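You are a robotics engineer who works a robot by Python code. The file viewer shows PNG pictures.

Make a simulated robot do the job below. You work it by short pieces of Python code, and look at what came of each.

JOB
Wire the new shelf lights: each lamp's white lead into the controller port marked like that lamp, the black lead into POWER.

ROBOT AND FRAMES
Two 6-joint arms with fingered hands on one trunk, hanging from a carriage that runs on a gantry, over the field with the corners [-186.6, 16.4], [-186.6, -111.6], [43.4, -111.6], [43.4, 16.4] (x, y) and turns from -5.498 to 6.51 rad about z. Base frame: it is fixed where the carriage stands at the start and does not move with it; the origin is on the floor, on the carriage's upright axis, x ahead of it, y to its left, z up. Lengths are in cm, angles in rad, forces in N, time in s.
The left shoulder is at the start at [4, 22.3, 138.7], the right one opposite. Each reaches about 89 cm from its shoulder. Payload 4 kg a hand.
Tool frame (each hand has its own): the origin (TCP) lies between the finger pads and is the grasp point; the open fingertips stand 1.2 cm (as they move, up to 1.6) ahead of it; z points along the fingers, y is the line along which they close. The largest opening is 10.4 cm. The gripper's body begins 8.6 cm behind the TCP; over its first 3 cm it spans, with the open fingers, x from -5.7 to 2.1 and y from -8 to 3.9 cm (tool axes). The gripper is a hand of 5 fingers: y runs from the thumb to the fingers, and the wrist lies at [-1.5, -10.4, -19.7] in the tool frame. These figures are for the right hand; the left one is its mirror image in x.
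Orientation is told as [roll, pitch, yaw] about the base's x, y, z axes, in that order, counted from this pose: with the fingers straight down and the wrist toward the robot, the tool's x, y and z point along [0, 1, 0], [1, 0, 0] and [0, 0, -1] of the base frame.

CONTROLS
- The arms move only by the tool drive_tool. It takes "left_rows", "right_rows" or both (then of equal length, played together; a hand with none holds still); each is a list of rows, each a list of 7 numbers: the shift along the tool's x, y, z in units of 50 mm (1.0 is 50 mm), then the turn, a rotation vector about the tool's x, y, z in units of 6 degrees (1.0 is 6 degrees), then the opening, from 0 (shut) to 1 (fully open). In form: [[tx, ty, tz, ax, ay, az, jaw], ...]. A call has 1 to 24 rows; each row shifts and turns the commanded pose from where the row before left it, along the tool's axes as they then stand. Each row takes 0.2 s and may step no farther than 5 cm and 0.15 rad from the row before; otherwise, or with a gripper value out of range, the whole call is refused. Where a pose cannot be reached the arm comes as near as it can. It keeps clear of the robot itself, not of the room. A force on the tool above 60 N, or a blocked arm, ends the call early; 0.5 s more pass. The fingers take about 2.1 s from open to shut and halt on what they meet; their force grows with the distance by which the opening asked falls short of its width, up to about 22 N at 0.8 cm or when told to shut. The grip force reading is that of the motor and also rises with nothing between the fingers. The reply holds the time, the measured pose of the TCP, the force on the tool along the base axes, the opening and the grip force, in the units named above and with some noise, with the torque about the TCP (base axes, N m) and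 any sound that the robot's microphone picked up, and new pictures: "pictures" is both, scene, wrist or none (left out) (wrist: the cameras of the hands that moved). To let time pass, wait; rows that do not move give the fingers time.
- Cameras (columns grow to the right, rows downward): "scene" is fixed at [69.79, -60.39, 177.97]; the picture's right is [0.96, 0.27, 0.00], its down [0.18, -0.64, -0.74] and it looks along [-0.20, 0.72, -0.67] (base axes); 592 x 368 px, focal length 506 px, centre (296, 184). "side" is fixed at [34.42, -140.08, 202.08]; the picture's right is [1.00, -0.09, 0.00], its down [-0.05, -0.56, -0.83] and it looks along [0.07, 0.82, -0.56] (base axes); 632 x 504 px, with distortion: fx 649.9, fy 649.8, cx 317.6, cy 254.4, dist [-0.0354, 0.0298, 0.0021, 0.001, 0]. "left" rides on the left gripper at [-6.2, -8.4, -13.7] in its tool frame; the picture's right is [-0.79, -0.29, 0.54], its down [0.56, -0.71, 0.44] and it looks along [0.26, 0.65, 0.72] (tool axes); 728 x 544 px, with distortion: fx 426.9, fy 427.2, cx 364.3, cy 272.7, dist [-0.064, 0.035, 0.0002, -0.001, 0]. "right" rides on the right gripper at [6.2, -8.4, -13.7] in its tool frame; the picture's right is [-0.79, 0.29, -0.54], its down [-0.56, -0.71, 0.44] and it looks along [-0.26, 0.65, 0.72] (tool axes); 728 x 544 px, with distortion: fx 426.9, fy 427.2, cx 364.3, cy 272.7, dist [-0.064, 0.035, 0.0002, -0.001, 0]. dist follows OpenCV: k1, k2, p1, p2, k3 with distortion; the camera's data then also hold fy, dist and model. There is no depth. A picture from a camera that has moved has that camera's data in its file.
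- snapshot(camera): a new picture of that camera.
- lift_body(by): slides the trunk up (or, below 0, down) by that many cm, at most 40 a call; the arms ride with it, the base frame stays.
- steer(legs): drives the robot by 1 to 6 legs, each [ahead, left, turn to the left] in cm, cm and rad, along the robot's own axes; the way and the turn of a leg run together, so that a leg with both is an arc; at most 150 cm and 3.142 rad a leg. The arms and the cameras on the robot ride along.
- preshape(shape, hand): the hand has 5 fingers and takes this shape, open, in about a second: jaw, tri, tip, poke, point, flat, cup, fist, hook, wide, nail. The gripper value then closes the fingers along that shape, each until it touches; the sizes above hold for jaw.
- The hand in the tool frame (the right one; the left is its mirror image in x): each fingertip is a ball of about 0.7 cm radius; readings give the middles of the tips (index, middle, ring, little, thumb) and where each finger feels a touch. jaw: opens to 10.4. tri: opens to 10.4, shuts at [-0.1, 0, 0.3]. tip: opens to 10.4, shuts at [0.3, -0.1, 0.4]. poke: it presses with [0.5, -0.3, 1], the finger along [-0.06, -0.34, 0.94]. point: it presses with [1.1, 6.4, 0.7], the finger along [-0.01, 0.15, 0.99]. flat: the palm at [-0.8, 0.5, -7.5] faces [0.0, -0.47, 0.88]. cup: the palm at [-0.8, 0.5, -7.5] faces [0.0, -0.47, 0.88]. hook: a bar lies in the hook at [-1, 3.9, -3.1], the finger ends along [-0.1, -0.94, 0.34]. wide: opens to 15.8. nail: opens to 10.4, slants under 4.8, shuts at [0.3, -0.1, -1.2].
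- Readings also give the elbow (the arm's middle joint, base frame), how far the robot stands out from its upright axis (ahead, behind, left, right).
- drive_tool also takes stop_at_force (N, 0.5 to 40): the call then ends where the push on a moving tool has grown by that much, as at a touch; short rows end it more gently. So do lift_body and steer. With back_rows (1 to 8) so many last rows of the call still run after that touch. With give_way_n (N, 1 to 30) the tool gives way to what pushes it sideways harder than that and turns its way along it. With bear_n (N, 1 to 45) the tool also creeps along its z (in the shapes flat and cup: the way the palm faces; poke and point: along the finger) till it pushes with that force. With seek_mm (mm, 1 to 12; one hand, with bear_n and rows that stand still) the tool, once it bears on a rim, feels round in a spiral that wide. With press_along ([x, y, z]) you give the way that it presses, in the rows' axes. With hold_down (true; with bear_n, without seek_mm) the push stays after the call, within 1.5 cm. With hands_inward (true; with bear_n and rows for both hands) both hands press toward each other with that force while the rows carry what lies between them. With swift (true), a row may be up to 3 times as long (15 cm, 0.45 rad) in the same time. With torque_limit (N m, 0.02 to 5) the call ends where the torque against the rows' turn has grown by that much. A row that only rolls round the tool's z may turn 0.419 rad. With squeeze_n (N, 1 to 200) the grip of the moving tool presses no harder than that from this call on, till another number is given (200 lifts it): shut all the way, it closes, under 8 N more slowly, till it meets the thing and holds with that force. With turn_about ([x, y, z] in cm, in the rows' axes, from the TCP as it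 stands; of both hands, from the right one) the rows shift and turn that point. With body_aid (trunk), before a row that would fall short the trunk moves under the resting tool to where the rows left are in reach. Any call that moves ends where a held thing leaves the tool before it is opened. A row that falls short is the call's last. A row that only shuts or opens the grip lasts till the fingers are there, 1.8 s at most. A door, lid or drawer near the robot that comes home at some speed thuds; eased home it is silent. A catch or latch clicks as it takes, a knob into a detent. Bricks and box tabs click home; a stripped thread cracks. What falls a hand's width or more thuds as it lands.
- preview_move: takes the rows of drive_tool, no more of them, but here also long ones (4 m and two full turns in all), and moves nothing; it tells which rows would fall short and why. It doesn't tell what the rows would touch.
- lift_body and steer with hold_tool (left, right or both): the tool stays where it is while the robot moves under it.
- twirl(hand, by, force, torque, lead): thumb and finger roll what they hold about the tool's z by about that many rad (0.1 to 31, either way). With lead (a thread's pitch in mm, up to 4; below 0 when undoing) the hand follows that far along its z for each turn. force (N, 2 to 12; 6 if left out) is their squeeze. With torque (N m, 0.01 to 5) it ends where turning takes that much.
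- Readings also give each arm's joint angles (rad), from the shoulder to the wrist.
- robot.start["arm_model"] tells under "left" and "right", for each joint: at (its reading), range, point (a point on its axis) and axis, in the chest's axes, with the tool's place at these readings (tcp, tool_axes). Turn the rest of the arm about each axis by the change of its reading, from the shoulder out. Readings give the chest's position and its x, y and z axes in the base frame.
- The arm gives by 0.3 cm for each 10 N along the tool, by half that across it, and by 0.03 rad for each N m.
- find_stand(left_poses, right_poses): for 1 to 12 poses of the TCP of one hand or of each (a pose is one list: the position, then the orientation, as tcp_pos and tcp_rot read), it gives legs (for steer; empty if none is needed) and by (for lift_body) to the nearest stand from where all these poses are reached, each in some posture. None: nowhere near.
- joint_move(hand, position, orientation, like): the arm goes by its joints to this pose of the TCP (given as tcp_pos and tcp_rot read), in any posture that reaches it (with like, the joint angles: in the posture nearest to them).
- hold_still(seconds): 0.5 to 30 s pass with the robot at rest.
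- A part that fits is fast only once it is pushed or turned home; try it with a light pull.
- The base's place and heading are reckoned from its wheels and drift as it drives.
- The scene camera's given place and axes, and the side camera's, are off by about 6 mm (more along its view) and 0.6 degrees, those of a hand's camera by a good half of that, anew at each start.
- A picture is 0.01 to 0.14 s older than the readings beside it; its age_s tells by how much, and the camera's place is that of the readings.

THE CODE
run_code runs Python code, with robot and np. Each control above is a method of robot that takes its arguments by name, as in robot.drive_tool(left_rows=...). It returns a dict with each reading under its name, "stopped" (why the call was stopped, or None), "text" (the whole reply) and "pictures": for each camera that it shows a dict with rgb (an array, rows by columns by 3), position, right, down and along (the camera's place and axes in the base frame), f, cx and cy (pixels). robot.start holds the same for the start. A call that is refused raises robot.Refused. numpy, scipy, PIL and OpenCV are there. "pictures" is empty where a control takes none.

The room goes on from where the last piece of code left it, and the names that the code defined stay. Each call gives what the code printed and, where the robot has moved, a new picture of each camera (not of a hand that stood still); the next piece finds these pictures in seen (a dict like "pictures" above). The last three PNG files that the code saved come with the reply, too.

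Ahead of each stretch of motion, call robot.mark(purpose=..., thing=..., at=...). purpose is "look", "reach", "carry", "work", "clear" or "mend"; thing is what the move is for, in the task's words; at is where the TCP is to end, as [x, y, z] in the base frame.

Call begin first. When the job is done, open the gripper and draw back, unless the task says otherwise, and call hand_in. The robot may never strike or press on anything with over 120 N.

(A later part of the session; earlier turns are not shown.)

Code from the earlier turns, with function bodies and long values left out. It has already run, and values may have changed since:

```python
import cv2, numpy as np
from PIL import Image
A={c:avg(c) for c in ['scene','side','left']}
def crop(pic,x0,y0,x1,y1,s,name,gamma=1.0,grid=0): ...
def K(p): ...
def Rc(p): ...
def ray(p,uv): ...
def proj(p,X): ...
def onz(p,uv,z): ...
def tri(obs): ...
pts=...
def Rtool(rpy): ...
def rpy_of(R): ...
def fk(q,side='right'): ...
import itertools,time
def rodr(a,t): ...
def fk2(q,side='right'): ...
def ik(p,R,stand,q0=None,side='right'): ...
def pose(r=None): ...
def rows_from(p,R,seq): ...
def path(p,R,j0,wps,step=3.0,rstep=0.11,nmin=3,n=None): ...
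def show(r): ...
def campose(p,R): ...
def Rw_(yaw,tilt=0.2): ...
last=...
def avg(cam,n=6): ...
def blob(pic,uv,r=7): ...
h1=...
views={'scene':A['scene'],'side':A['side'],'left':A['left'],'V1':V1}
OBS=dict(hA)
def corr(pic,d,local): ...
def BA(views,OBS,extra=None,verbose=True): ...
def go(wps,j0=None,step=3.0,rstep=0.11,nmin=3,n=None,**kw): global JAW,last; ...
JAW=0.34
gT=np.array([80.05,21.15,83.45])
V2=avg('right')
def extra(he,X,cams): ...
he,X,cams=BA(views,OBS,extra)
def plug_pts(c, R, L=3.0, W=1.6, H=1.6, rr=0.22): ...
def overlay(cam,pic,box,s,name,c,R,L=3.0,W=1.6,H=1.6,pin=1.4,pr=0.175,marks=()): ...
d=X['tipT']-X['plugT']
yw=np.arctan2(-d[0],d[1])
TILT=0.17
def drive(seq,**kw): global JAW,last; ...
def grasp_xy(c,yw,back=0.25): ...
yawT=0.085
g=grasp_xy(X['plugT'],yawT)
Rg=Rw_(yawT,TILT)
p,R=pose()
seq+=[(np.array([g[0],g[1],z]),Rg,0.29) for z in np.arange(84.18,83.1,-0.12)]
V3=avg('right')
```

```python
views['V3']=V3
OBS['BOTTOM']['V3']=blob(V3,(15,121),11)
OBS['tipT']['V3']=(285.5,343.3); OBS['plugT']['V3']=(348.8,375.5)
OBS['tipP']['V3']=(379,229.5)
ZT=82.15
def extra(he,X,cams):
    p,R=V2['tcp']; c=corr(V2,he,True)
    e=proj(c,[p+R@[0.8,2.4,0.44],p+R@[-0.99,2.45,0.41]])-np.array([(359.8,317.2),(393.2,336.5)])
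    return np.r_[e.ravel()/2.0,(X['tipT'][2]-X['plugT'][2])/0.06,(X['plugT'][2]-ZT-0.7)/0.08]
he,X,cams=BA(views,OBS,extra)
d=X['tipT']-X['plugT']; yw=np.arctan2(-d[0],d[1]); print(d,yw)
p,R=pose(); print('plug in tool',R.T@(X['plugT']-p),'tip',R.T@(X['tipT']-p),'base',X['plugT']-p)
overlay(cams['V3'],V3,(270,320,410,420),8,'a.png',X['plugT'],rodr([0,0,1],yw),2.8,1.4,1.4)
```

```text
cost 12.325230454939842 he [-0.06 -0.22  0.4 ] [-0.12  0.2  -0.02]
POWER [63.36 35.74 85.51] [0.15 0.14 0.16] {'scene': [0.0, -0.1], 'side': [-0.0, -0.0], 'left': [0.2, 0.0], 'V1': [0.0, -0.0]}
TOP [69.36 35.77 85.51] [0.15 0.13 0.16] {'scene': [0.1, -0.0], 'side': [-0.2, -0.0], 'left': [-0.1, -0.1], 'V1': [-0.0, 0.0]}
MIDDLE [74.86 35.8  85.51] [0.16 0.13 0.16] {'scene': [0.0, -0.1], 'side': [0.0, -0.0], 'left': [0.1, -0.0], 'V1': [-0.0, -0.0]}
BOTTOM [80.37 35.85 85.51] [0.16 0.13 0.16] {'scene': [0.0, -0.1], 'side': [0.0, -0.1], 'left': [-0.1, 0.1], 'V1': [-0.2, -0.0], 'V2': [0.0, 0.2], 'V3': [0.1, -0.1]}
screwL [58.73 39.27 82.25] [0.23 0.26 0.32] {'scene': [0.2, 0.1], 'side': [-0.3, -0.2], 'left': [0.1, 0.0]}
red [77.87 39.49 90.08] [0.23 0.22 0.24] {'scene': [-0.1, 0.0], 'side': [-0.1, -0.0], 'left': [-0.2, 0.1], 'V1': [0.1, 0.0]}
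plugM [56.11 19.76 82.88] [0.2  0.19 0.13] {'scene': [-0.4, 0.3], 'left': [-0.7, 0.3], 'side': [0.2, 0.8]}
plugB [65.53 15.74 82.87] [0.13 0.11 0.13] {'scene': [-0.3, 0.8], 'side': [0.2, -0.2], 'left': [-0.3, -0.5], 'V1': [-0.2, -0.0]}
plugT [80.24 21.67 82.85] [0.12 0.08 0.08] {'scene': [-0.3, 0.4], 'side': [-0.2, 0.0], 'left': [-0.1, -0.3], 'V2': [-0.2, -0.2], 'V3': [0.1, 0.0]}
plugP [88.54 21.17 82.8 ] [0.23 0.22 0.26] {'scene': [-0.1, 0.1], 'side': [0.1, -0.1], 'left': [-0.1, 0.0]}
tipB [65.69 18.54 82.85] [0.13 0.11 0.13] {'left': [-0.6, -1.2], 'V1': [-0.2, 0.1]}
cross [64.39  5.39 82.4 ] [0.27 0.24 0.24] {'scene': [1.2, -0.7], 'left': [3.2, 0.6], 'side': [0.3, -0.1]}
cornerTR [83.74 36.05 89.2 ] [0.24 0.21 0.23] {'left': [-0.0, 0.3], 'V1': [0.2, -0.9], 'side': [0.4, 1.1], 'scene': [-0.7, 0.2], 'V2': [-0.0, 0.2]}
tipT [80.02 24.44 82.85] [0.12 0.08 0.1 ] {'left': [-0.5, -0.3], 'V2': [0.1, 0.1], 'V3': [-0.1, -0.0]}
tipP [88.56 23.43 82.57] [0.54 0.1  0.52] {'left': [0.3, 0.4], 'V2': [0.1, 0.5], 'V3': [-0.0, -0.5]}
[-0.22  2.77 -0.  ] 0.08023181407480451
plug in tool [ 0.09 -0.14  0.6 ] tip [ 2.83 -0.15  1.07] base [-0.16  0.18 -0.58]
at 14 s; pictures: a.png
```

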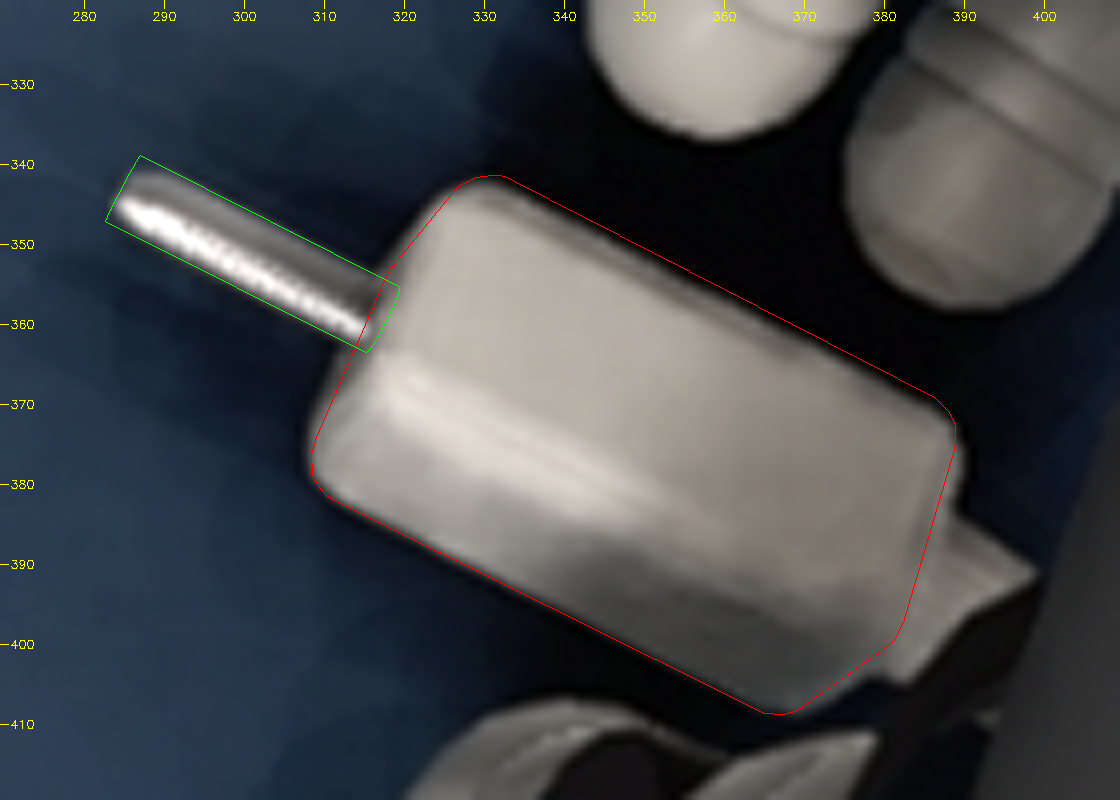

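```python
robot.mark(purpose='reach',thing="TOP lamp's white lead",at=[float(v) for v in pose()[0]])
last=robot.drive_tool(right_rows=[[0,0,0,0,0,0,0],[0,0,0,0,0,0,0]]); JAW=0; show(last)
V4=avg('right'); V4['tcp']=pose()
overlay(corr(V4,he,True),V4,(270,300,420,440),7,'a.png',X['plugT'],rodr([0,0,1],yw),2.8,1.4,1.4)
```

```text
t 15.8; stopped None; right_tcp_pos [80.36, 21.48, 83.38]; right_tcp_rot [0.171, 0.0, 0.078]; right_ft_force [0.1, -0.1, 1.9]; right_moment [0.04, 0.0, 0.01]; right_finger_gap 0.67; right_finger_force 21.7; right_fingertips [[0.62, 1.1, 0.35], [-0.93, 1.05, 0.39], [-2.61, -0.7, -5.9], [-4.19, -0.97, -6.47], [-0.04, -1.18, 0.27]]; right_joint angles [-0.117, 0.653, 0.0, 1.29, -0.003, -0.995, 1.66]; chest position [14.21, -14.3, 138.71]; 
   right_mean force: [0.52, 0.24, 1.88]
   right_touch: [[0.58, 0.71, 0.4], [-0.9, 0.71, 0.44], -, -, [0.01, -0.75, 0.34]]
   right joints allow a turn about the tool's z of: [1.396, -0.873]
at 16 s; pictures: scene, right, side, a.png
```

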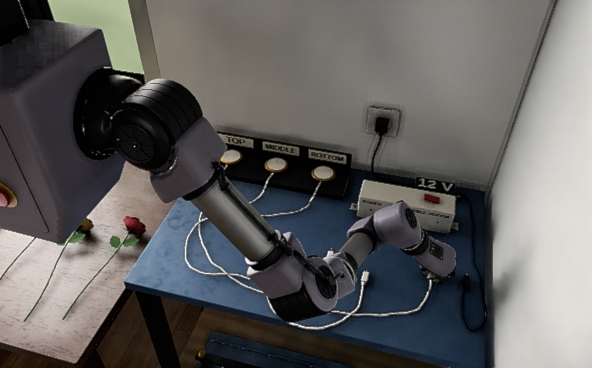

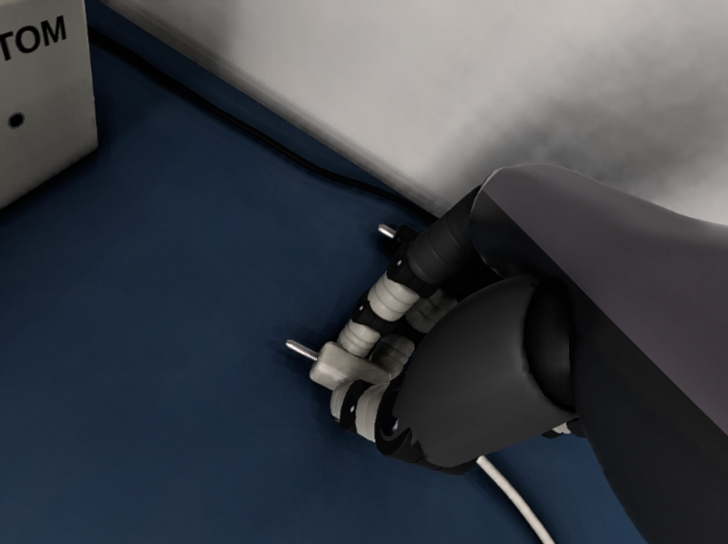

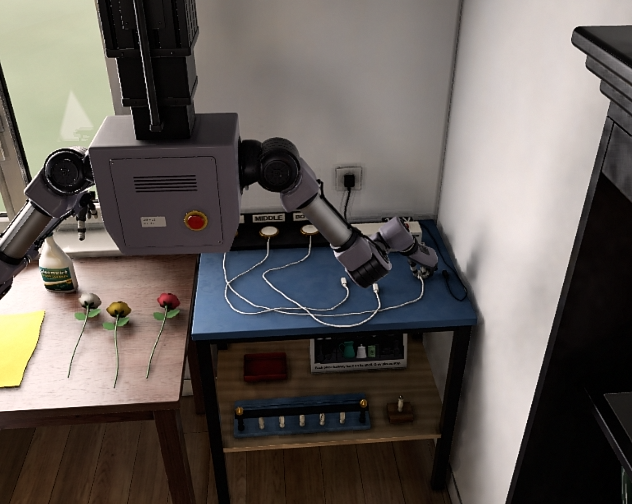

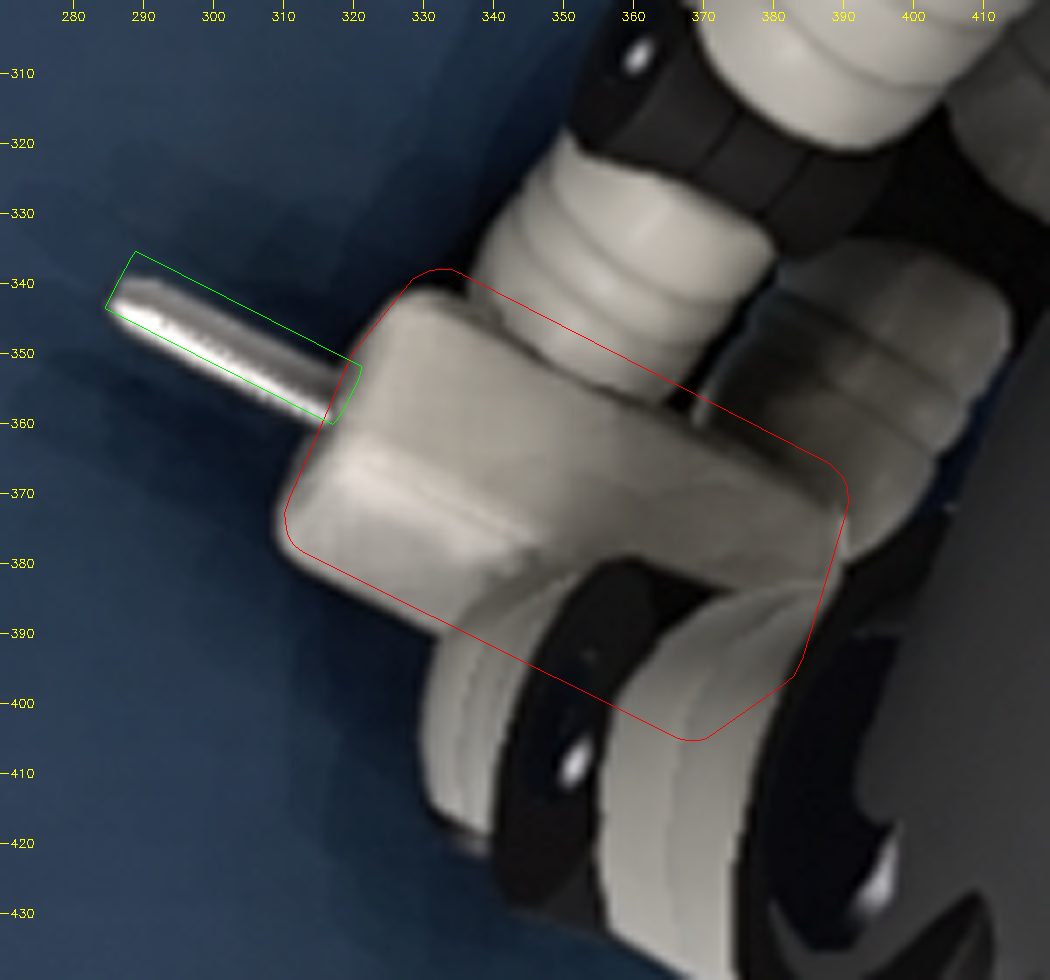

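```python
Ri=Rw_(0.005,TILT); tipt=np.array([2.83,-0.08,1.05])
pre=X['TOP']-[0,4.2,0]-Ri@tipt
robot.mark(purpose='carry',thing="TOP lamp's white lead",at=[float(v) for v in pre])
p,R=pose()
go([(p+[-0.6,0.5,2.2],R,0),((73,25.3,86.6),Rw_(0.03,TILT),0),(pre,Ri,0)],step=2.0)
V5=avg('right'); V5['tcp']=pose()
print(proj(corr(V5,he,True),[X[k] for k in h1]))
crop(V5,100,200,420,440,4,'a.png',0.8,10)
```

```text
t 18.6; stopped None; right_tcp_pos [69.44, 28.41, 86.12]; right_tcp_rot [0.169, 0.002, 0.005]; right_ft_force [0.2, -0.2, 0.7]; right_moment [-0.02, 0.01, 0.02]; right_finger_gap 0.6; right_finger_force 21.6; right_fingertips [[0.61, 1.14, 0.47], [-0.93, 1.05, 0.39], [-2.67, -0.53, -6.6], [-4.26, -0.72, -7.09], [-0.09, -1.24, 0.3]]; right_joint angles [0.061, 0.394, 0.0, 1.405, -0.257, -1.302, 1.649]; chest position [14.2, -14.31, 138.71]; 
   right_touch: [[0.62, 0.7, 0.37], [-0.99, 0.7, 0.43], -, -, [-0.06, -0.77, 0.25]]
   right joints allow a turn about the tool's z of: [1.92, -3.142]
[[ 72.84 439.75]
 [187.38 288.01]
 [254.37 200.31]
 [300.92 139.69]]
at 19 s; pictures: scene, right, side, a.png
```

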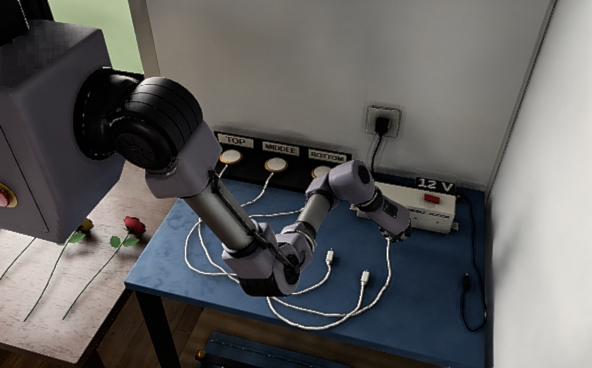

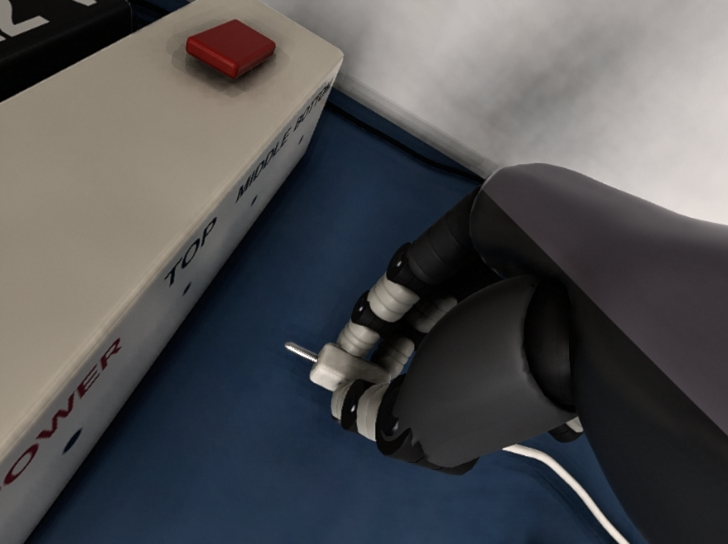

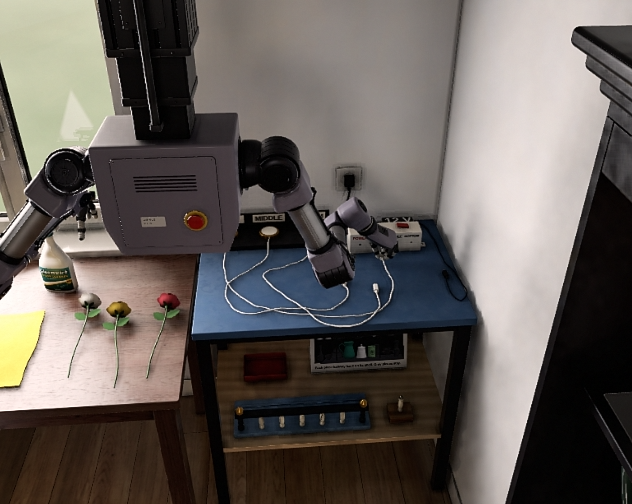

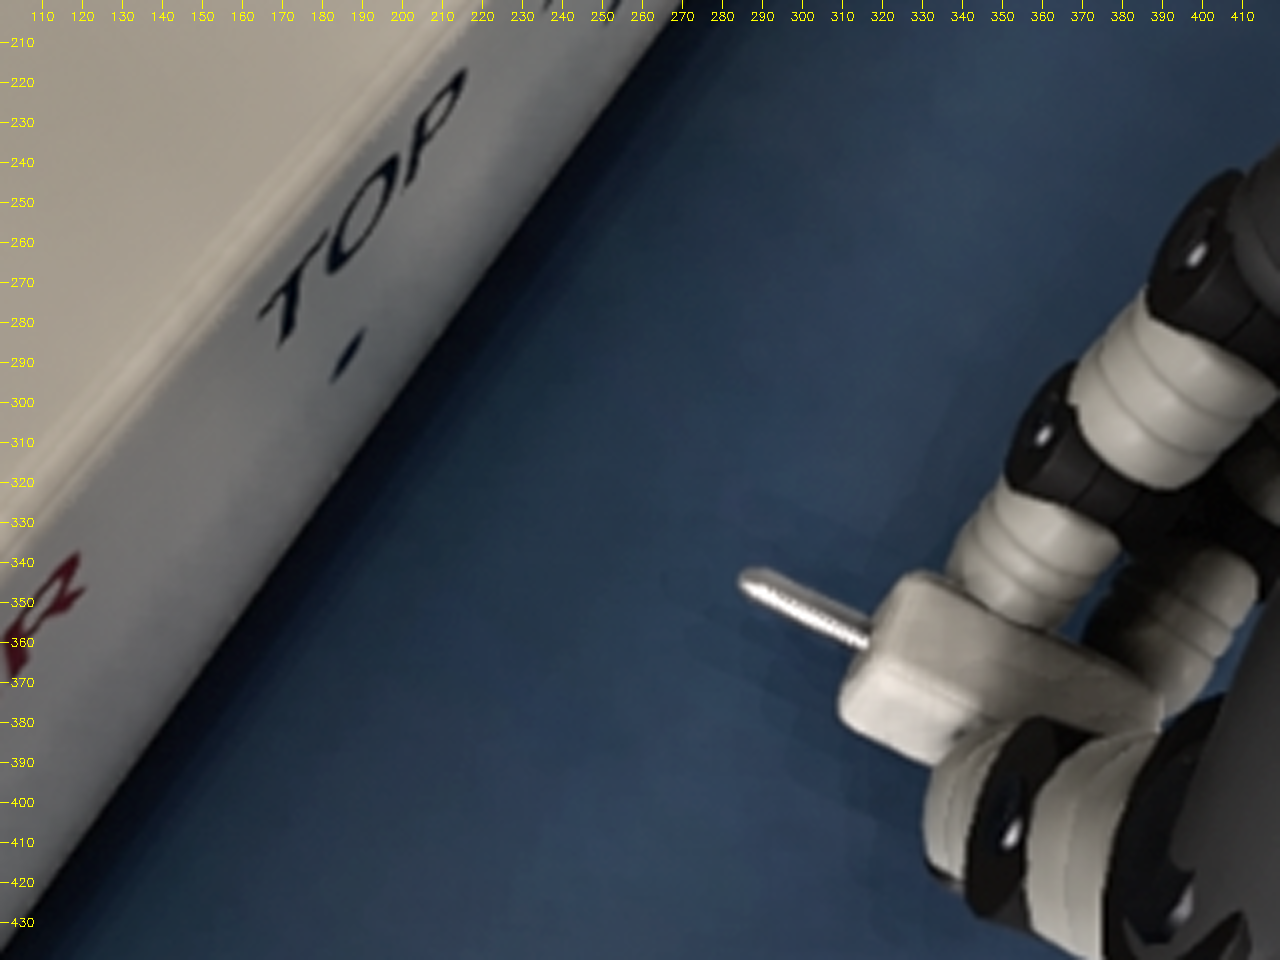

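```python
views['V5']=V5
def blob2(pic,uv,ax,L=10,Wd=4):
    g=pic['rgb'].astype(float).mean(2); c=np.array(uv,float); ax=np.array(ax,float); ax/=np.linalg.norm(ax)
    yy,xx=np.mgrid[:g.shape[0],:g.shape[1]]
    for it in range(3):
        a=(xx-c[0])*ax[0]+(yy-c[1])*ax[1]; b=-(xx-c[0])*ax[1]+(yy-c[1])*ax[0]; m=(abs(a)<=L)&(abs(b)<=Wd)
        w=g[m]; bg=np.median(w); d=np.clip(bg-w-0.25*(bg-w.min()),0,None); c=np.array([(d*xx[m]).sum(),(d*yy[m]).sum()])/d.sum()
    return c
for k,uv,L,Wd in [('POWER',(72,441),19,7),('TOP',(186.5,288.5),11,5),('MIDDLE',(254,200.5),8,4),('BOTTOM',(301,140),6,3)]:
    OBS[k]['V5']=blob2(V5,uv,(0.6,-0.8),L,Wd)
he,X,cams=BA(views,OBS,extra,verbose=False); print(he[:3],he[3:]*57.3,{k:X[k] for k in h1})
# camera in tool frame
def toolcam(V):
    p,R=V['tcp']; c=corr(V,he,True); c['position']=R.T@(c['position']-p); c['right'],c['down'],c['along']=Rc(c)@R; return c
for V in (V2,V3,V4,V5): c=toolcam(V); print(c['position'],np.round(c['along'],4))
TC=toolcam(V5)
def on_y(cam,uv,y):
    o,d=ray(cam,uv); return o+d*(y-o[1])/d[1]
for uv in [(285.5,343.3),(286.5,341.3),(285.5,344.3)]: print([on_y(TC,uv,y) for y in (-0.02,-0.1,-0.2)])
S2=avg('side'); C2=avg('scene')
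crop(S2,365,228,405,275,20,'a.png',0.8,5)
Rp=np.array([[0,1,0],[np.cos(TILT),0,np.sin(TILT)],[np.sin(TILT),0,-np.cos(TILT)]]).T
overlay(TC,V5,(275,325,395,410),10,'b.png',np.array([0.09,-0.08,0.58]),Rp,2.8,1.4,1.4)
overlay(TC,V4,(275,325,395,410),10,'c.png',np.array([0.09,-0.08,0.58]),Rp,2.8,1.4,1.4)
```

```text
[-0.06 -0.23  0.4 ] [-0.1   0.21 -0.01] {'POWER': array([63.34, 35.75, 85.5 ]), 'TOP': array([69.35, 35.79, 85.5 ]), 'MIDDLE': array([74.86, 35.83, 85.5 ]), 'BOTTOM': array([80.37, 35.87, 85.5 ])}
[  6.28  -7.85 -13.4 ] [-0.26  0.65  0.72]
[  6.08  -8.01 -13.42] [-0.25  0.65  0.72]
[  6.07  -8.02 -13.42] [-0.25  0.65  0.72]
[  6.24  -7.96 -13.4 ] [-0.25  0.65  0.72]
[array([ 2.93, -0.02,  1.48]), array([ 2.96, -0.1 ,  1.33]), array([ 3.  , -0.2 ,  1.14])]
[array([ 2.97, -0.02,  1.3 ]), array([ 3.  , -0.1 ,  1.15]), array([ 3.04, -0.2 ,  0.97])]
[array([ 2.9 , -0.02,  1.55]), array([ 2.93, -0.1 ,  1.4 ]), array([ 2.97, -0.2 ,  1.21])]
at 19 s; pictures: a.png, b.png, c.png
```

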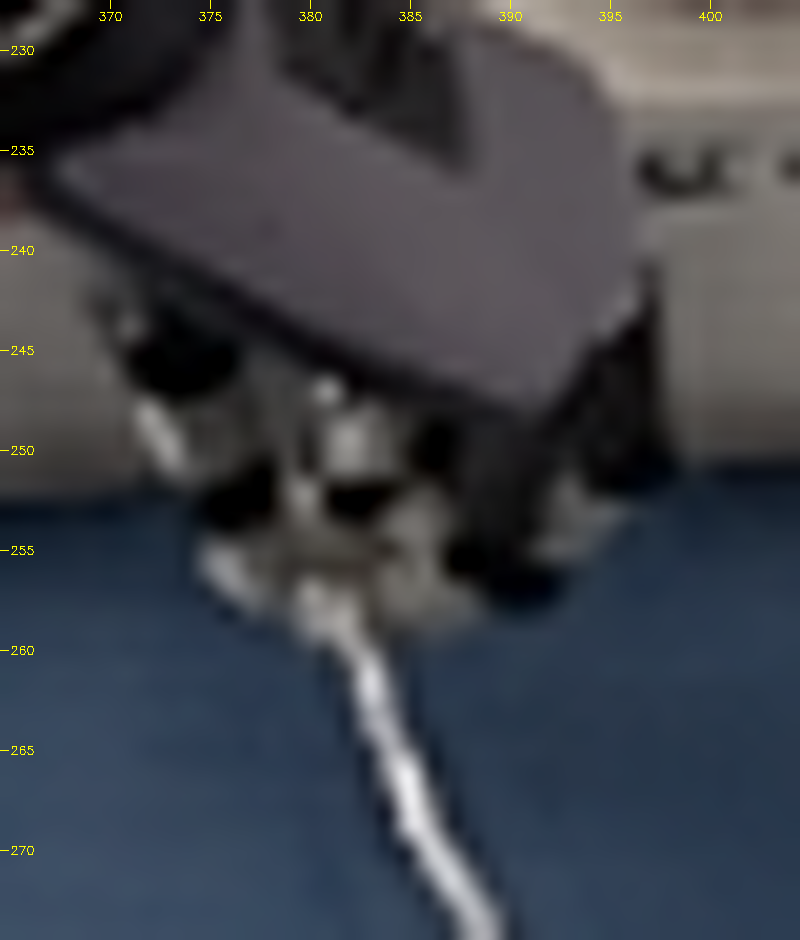

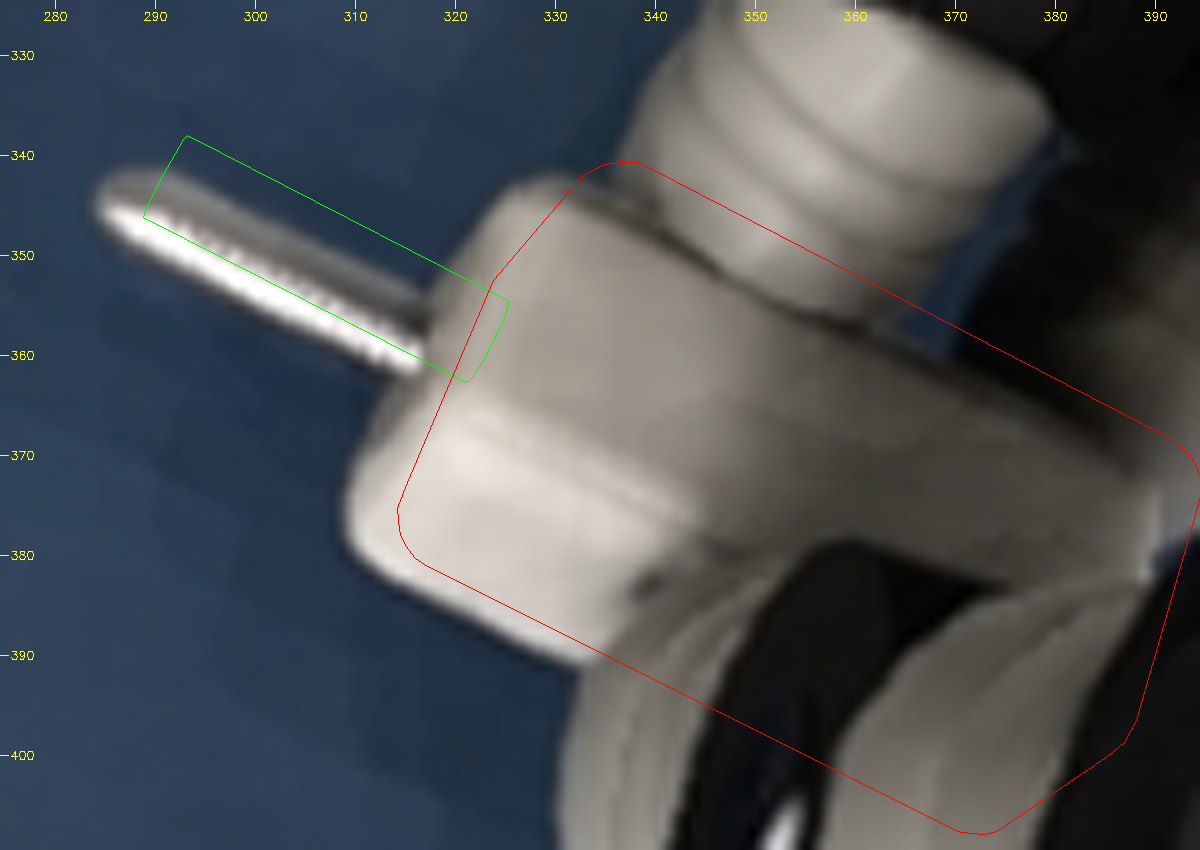

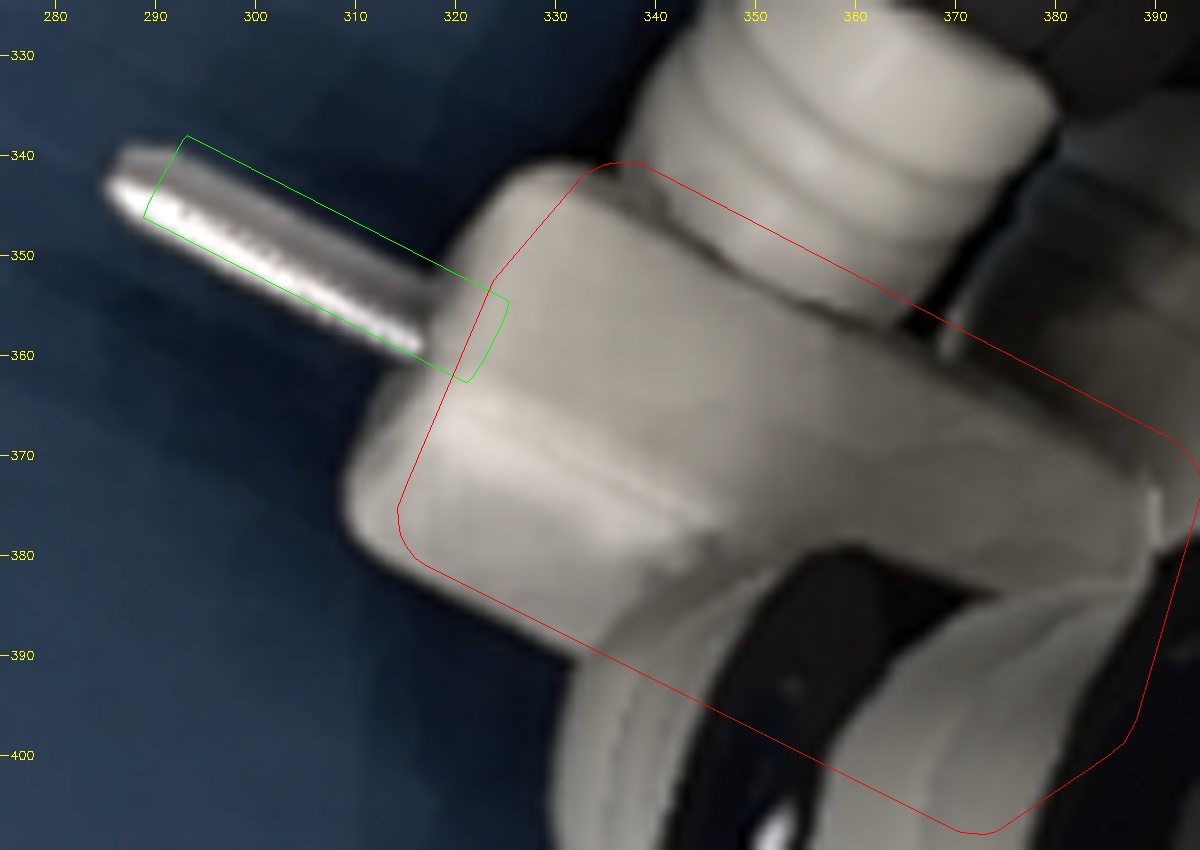

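```python
dep=np.linalg.norm(X['tipT']-cams['V3']['position'])
o,d=ray(cams['V5'],(285.5,344.3)); tip=o+d*dep; D=X['TOP']-tip; print(dep,tip,D)
p,R=pose(); contact=p+D; AX=np.array([-0.006,1,0])
robot.mark(purpose='work',thing="TOP lamp's white lead into port TOP",at=[float(v) for v in contact+1.4*AX])
seq=[(contact+AX*s,R,0) for s in [-3.4,-2.4,-1.4,-0.7]+list(np.arange(-0.45,1.7,0.15))]
drive(seq,stop_at_force=5.0)
print('in by',pose()[0]-contact)
V6=avg('right'); V6['tcp']=pose()
crop(V6,240,290,420,440,6,'a.png',0.8,10)
```

```text
16.80029552630704 [69.2  31.54 85.48] [0.14 4.25 0.02]
t 22.0; stopped stopped in row 12 (right hand): the force on the tool changed by as much as was asked; the commanded pose now lies on the row's line, as far along as the tool got; right_tcp_pos [69.68, 32.8, 86.01]; right_tcp_rot [0.167, 0.002, 0.005]; right_ft_force [-0.8, -3.7, 1.1]; right_moment [0.01, -0.02, 0.01]; right_finger_gap 0.62; right_finger_force 21.9; right_fingertips [[0.64, 1.08, 0.38], [-0.93, 1.05, 0.39], [-2.67, -0.53, -6.6], [-4.26, -0.72, -7.09], [-0.09, -1.24, 0.3]]; right_joint angles [0.215, 0.349, 0.0, 1.225, -0.304, -1.255, 1.616]; chest position [14.2, -14.34, 138.71]; 
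   right_touch: [[0.58, 0.71, 0.45], [-1.08, 0.65, 0.4], -, -, [-0.12, -0.79, 0.3]]
   right joints allow a turn about the tool's z of: [1.222, -2.618]
   stopped in row 12 (right hand): the force on the tool changed by as much as was asked; the commanded pose now lies on the row's line, as far along as the tool got
in by [ 0.1   0.14 -0.13]
at 22 s; pictures: scene, right, side, a.png
```

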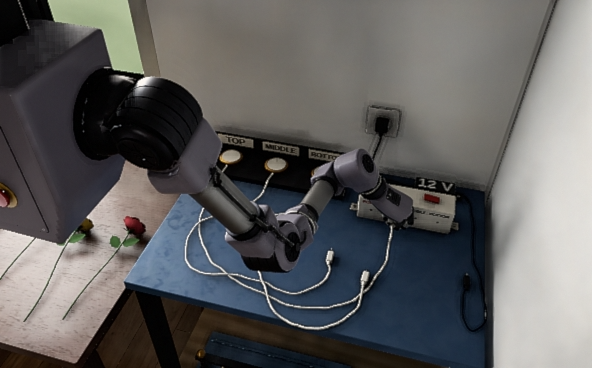

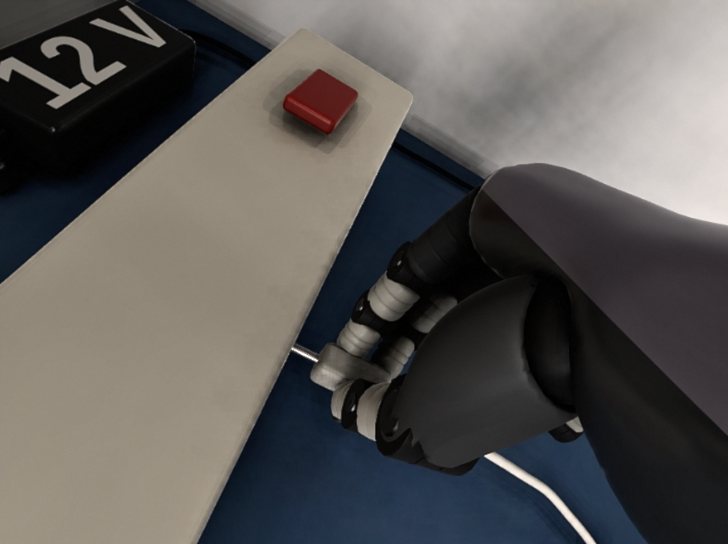

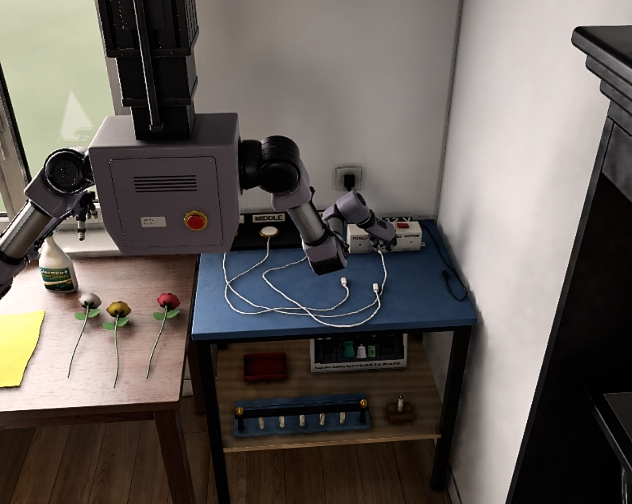

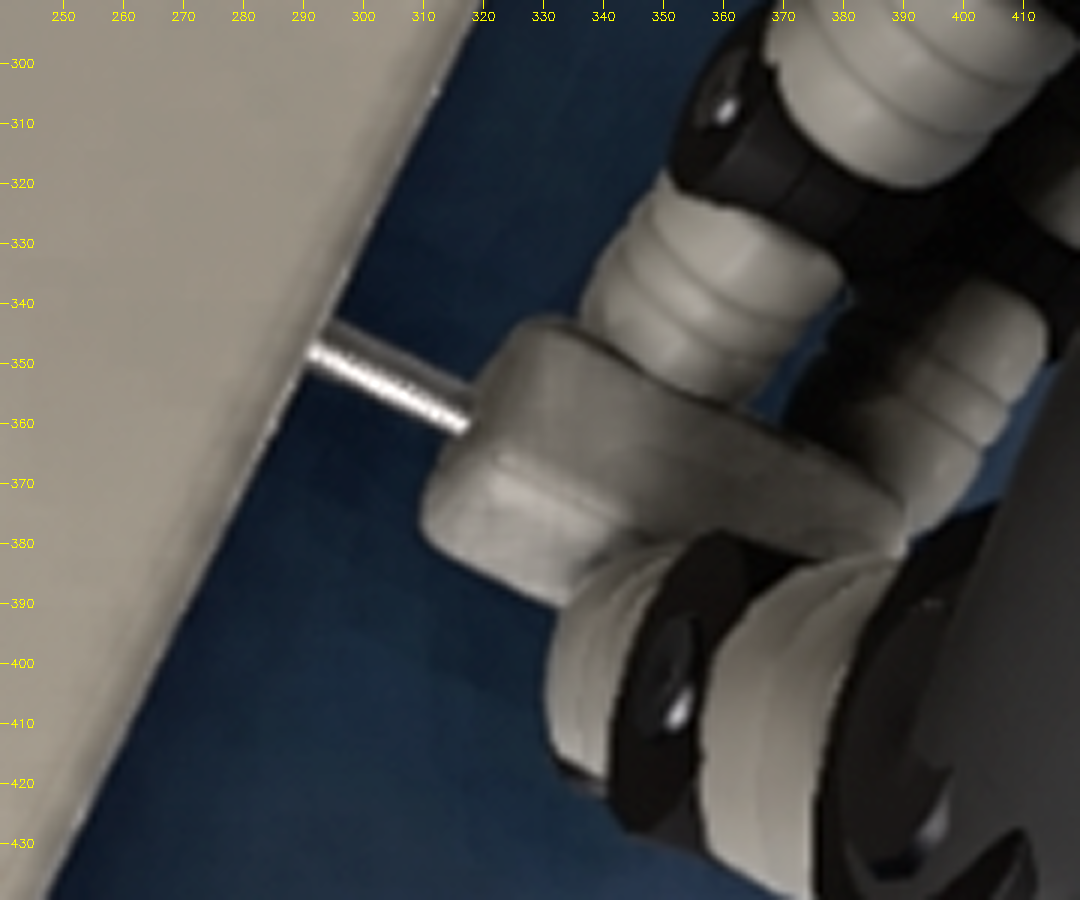

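```python
def axis_tool(): 
    return [float(v) for v in pose()[1].T@AX/np.linalg.norm(AX)]
last=robot.drive_tool(right_rows=[[0,0,0,0,0,0,0]]*5,bear_n=14,seek_mm=3,press_along=axis_tool()); show(last)
print('in by',pose()[0]-contact)
V7=avg('right'); V7['tcp']=pose()
crop(V7,260,290,440,440,6,'a.png',0.8,10)
```

```text
t 30.0; stopped stopped in row 5 (right hand): it sank and bears again, or is held from two sides; the commanded pose is now the measured one; right_tcp_pos [69.5, 33.98, 86.28]; right_tcp_rot [0.164, 0.007, 0.02]; right_ft_force [0.9, -3.4, -0.6]; right_moment [0.0, 0.01, 0.03]; right_finger_gap 0.54; right_finger_force 22.1; right_fingertips [[0.59, 0.98, 0.4], [-1.07, 1.02, 0.28], [-2.67, -0.53, -6.6], [-4.26, -0.72, -7.09], [-0.05, -1.31, 0.29]]; right_joint angles [0.257, 0.342, 0.0, 1.189, -0.305, -1.251, 1.588]; chest position [14.19, -14.34, 138.71]; 
   right_mean force: [0.04, -5.68, 0.58]
   right_touch: [[0.58, 0.64, 0.45], [-0.98, 0.64, 0.32], -, -, [-0.05, -0.73, 0.37]]
   right joints allow a turn about the tool's z of: [1.047, -2.618]
   the right tool went since the first touch: [-0.12, 1.26, 0.34]
   heard: snap
   stopped in row 5 (right hand): it sank and bears again, or is held from two sides; the commanded pose is now the measured one
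in by [-0.08  1.32  0.14]
at 30 s; pictures: scene, right, side, a.png
```

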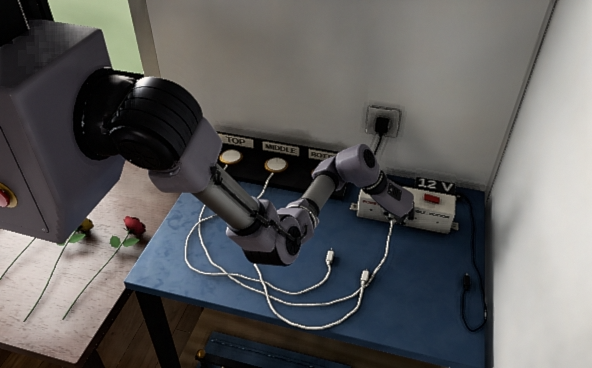

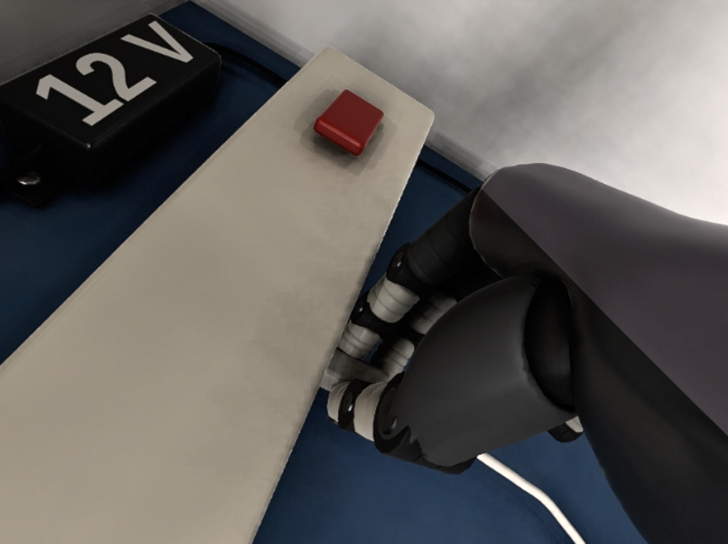

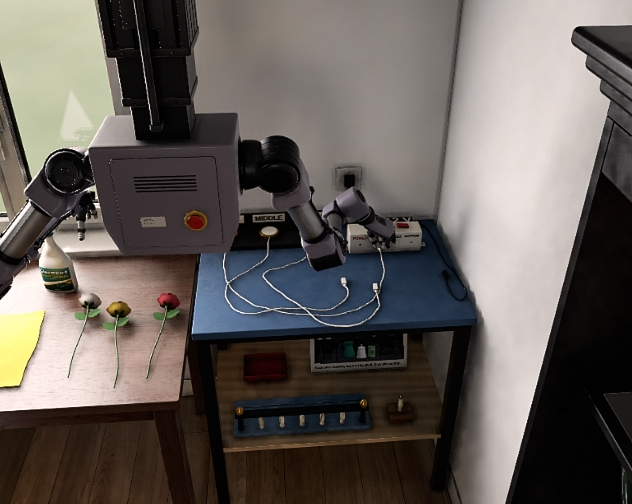

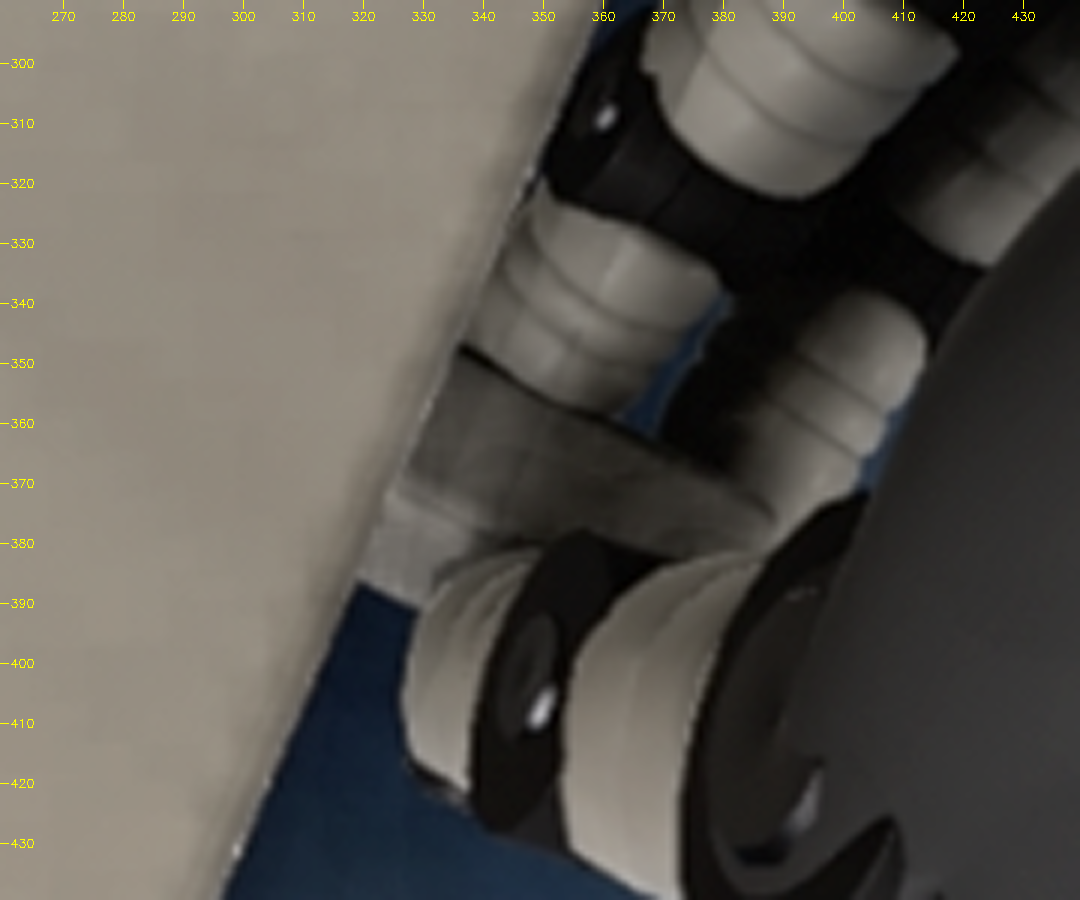

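```python
def nudge(dv,n=2,still=3,jaw=0,**kw):
    global last
    t=pose()[1].T@np.array(dv,float)/5/n
    last=robot.drive_tool(right_rows=[[float(t[0]),float(t[1]),float(t[2]),0,0,0,jaw]]*n+[[0,0,0,0,0,0,jaw]]*still,**kw); show(last); return last
p_in=pose()[0]
robot.mark(purpose='work',thing="TOP lamp's white lead: light pull",at=[float(v) for v in p_in-0.15*AX])
nudge(-0.16*AX,n=3)
print(pose()[0]-p_in)
V8=avg('right'); crop(V8,260,290,440,440,6,'a.png',0.8,10)
```

```text
t 31.2; stopped None; right_tcp_pos [69.5, 33.98, 86.27]; right_tcp_rot [0.164, 0.007, 0.02]; right_ft_force [0.6, -2.2, -1.9]; right_moment [-0.04, -0.02, 0.0]; right_finger_gap 0.54; right_finger_force 22.1; right_fingertips [[0.59, 0.98, 0.4], [-1.07, 1.02, 0.28], [-2.67, -0.53, -6.6], [-4.26, -0.72, -7.09], [-0.05, -1.31, 0.29]]; right_joint angles [0.257, 0.342, 0.0, 1.189, -0.304, -1.25, 1.588]; chest position [14.19, -14.34, 138.71]; 
   right_mean force: [-0.41, -3.34, -0.82]
   right_touch: [[0.64, 0.6, 0.42], [-1.01, 0.59, 0.29], -, -, [0.02, -0.76, 0.37]]
   right joints allow a turn about the tool's z of: [1.047, -2.618]
[ 0.    0.   -0.01]
at 31 s; pictures: scene, side, a.png
```

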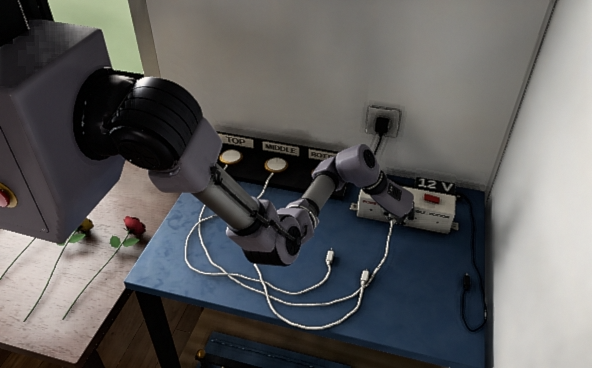

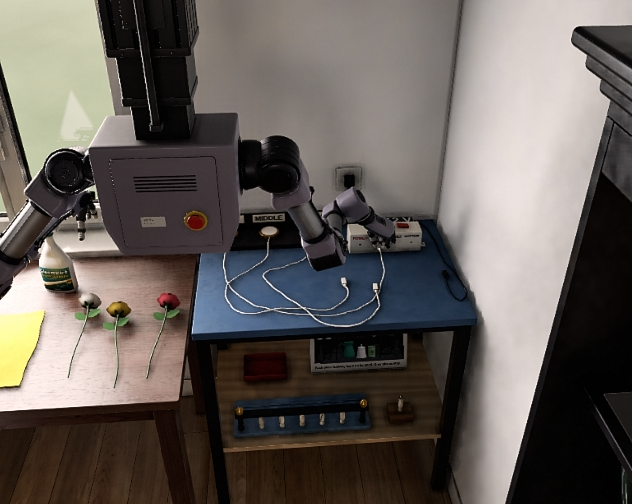

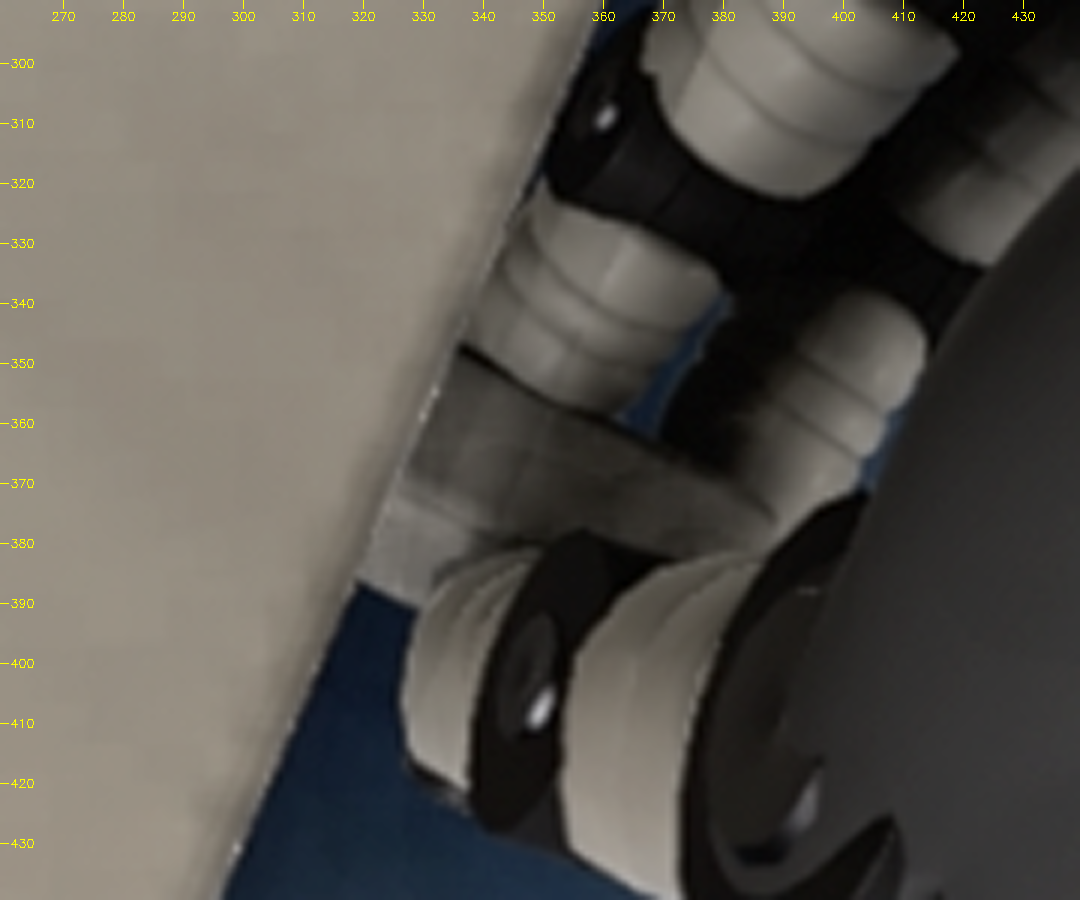

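```python
nudge(-0.36*AX,n=6,still=3,stop_at_force=5.5)
print(pose()[0]-p_in)
V8=avg('right'); crop(V8,260,290,440,440,6,'a.png',0.8,10)
```

```text
t 33.2; stopped stopped in row 7 (right hand): the force on the tool changed by as much as was asked; the commanded pose now lies on the row's line, as far along as the tool got; right_tcp_pos [69.42, 33.98, 86.4]; right_tcp_rot [0.166, 0.008, 0.02]; right_ft_force [-0.3, 2.7, -1.9]; right_moment [0.02, 0.02, -0.01]; right_finger_gap 0.54; right_finger_force 21.4; right_fingertips [[0.59, 0.98, 0.4], [-1.07, 1.02, 0.28], [-2.67, -0.53, -6.6], [-4.26, -0.72, -7.09], [0.06, -1.26, 0.3]]; right_joint angles [0.25, 0.344, 0.0, 1.196, -0.302, -1.25, 1.592]; chest position [14.19, -14.28, 138.71]; 
   right_touch: [[0.56, 0.58, 0.46], [-1.03, 0.64, 0.36], -, -, [0.0, -0.79, 0.28]]
   right joints allow a turn about the tool's z of: [1.222, -2.618]
   stopped in row 7 (right hand): the force on the tool changed by as much as was asked; the commanded pose now lies on the row's line, as far along as the tool got
[-0.08  0.    0.12]
at 33 s; pictures: scene, side, a.png
```

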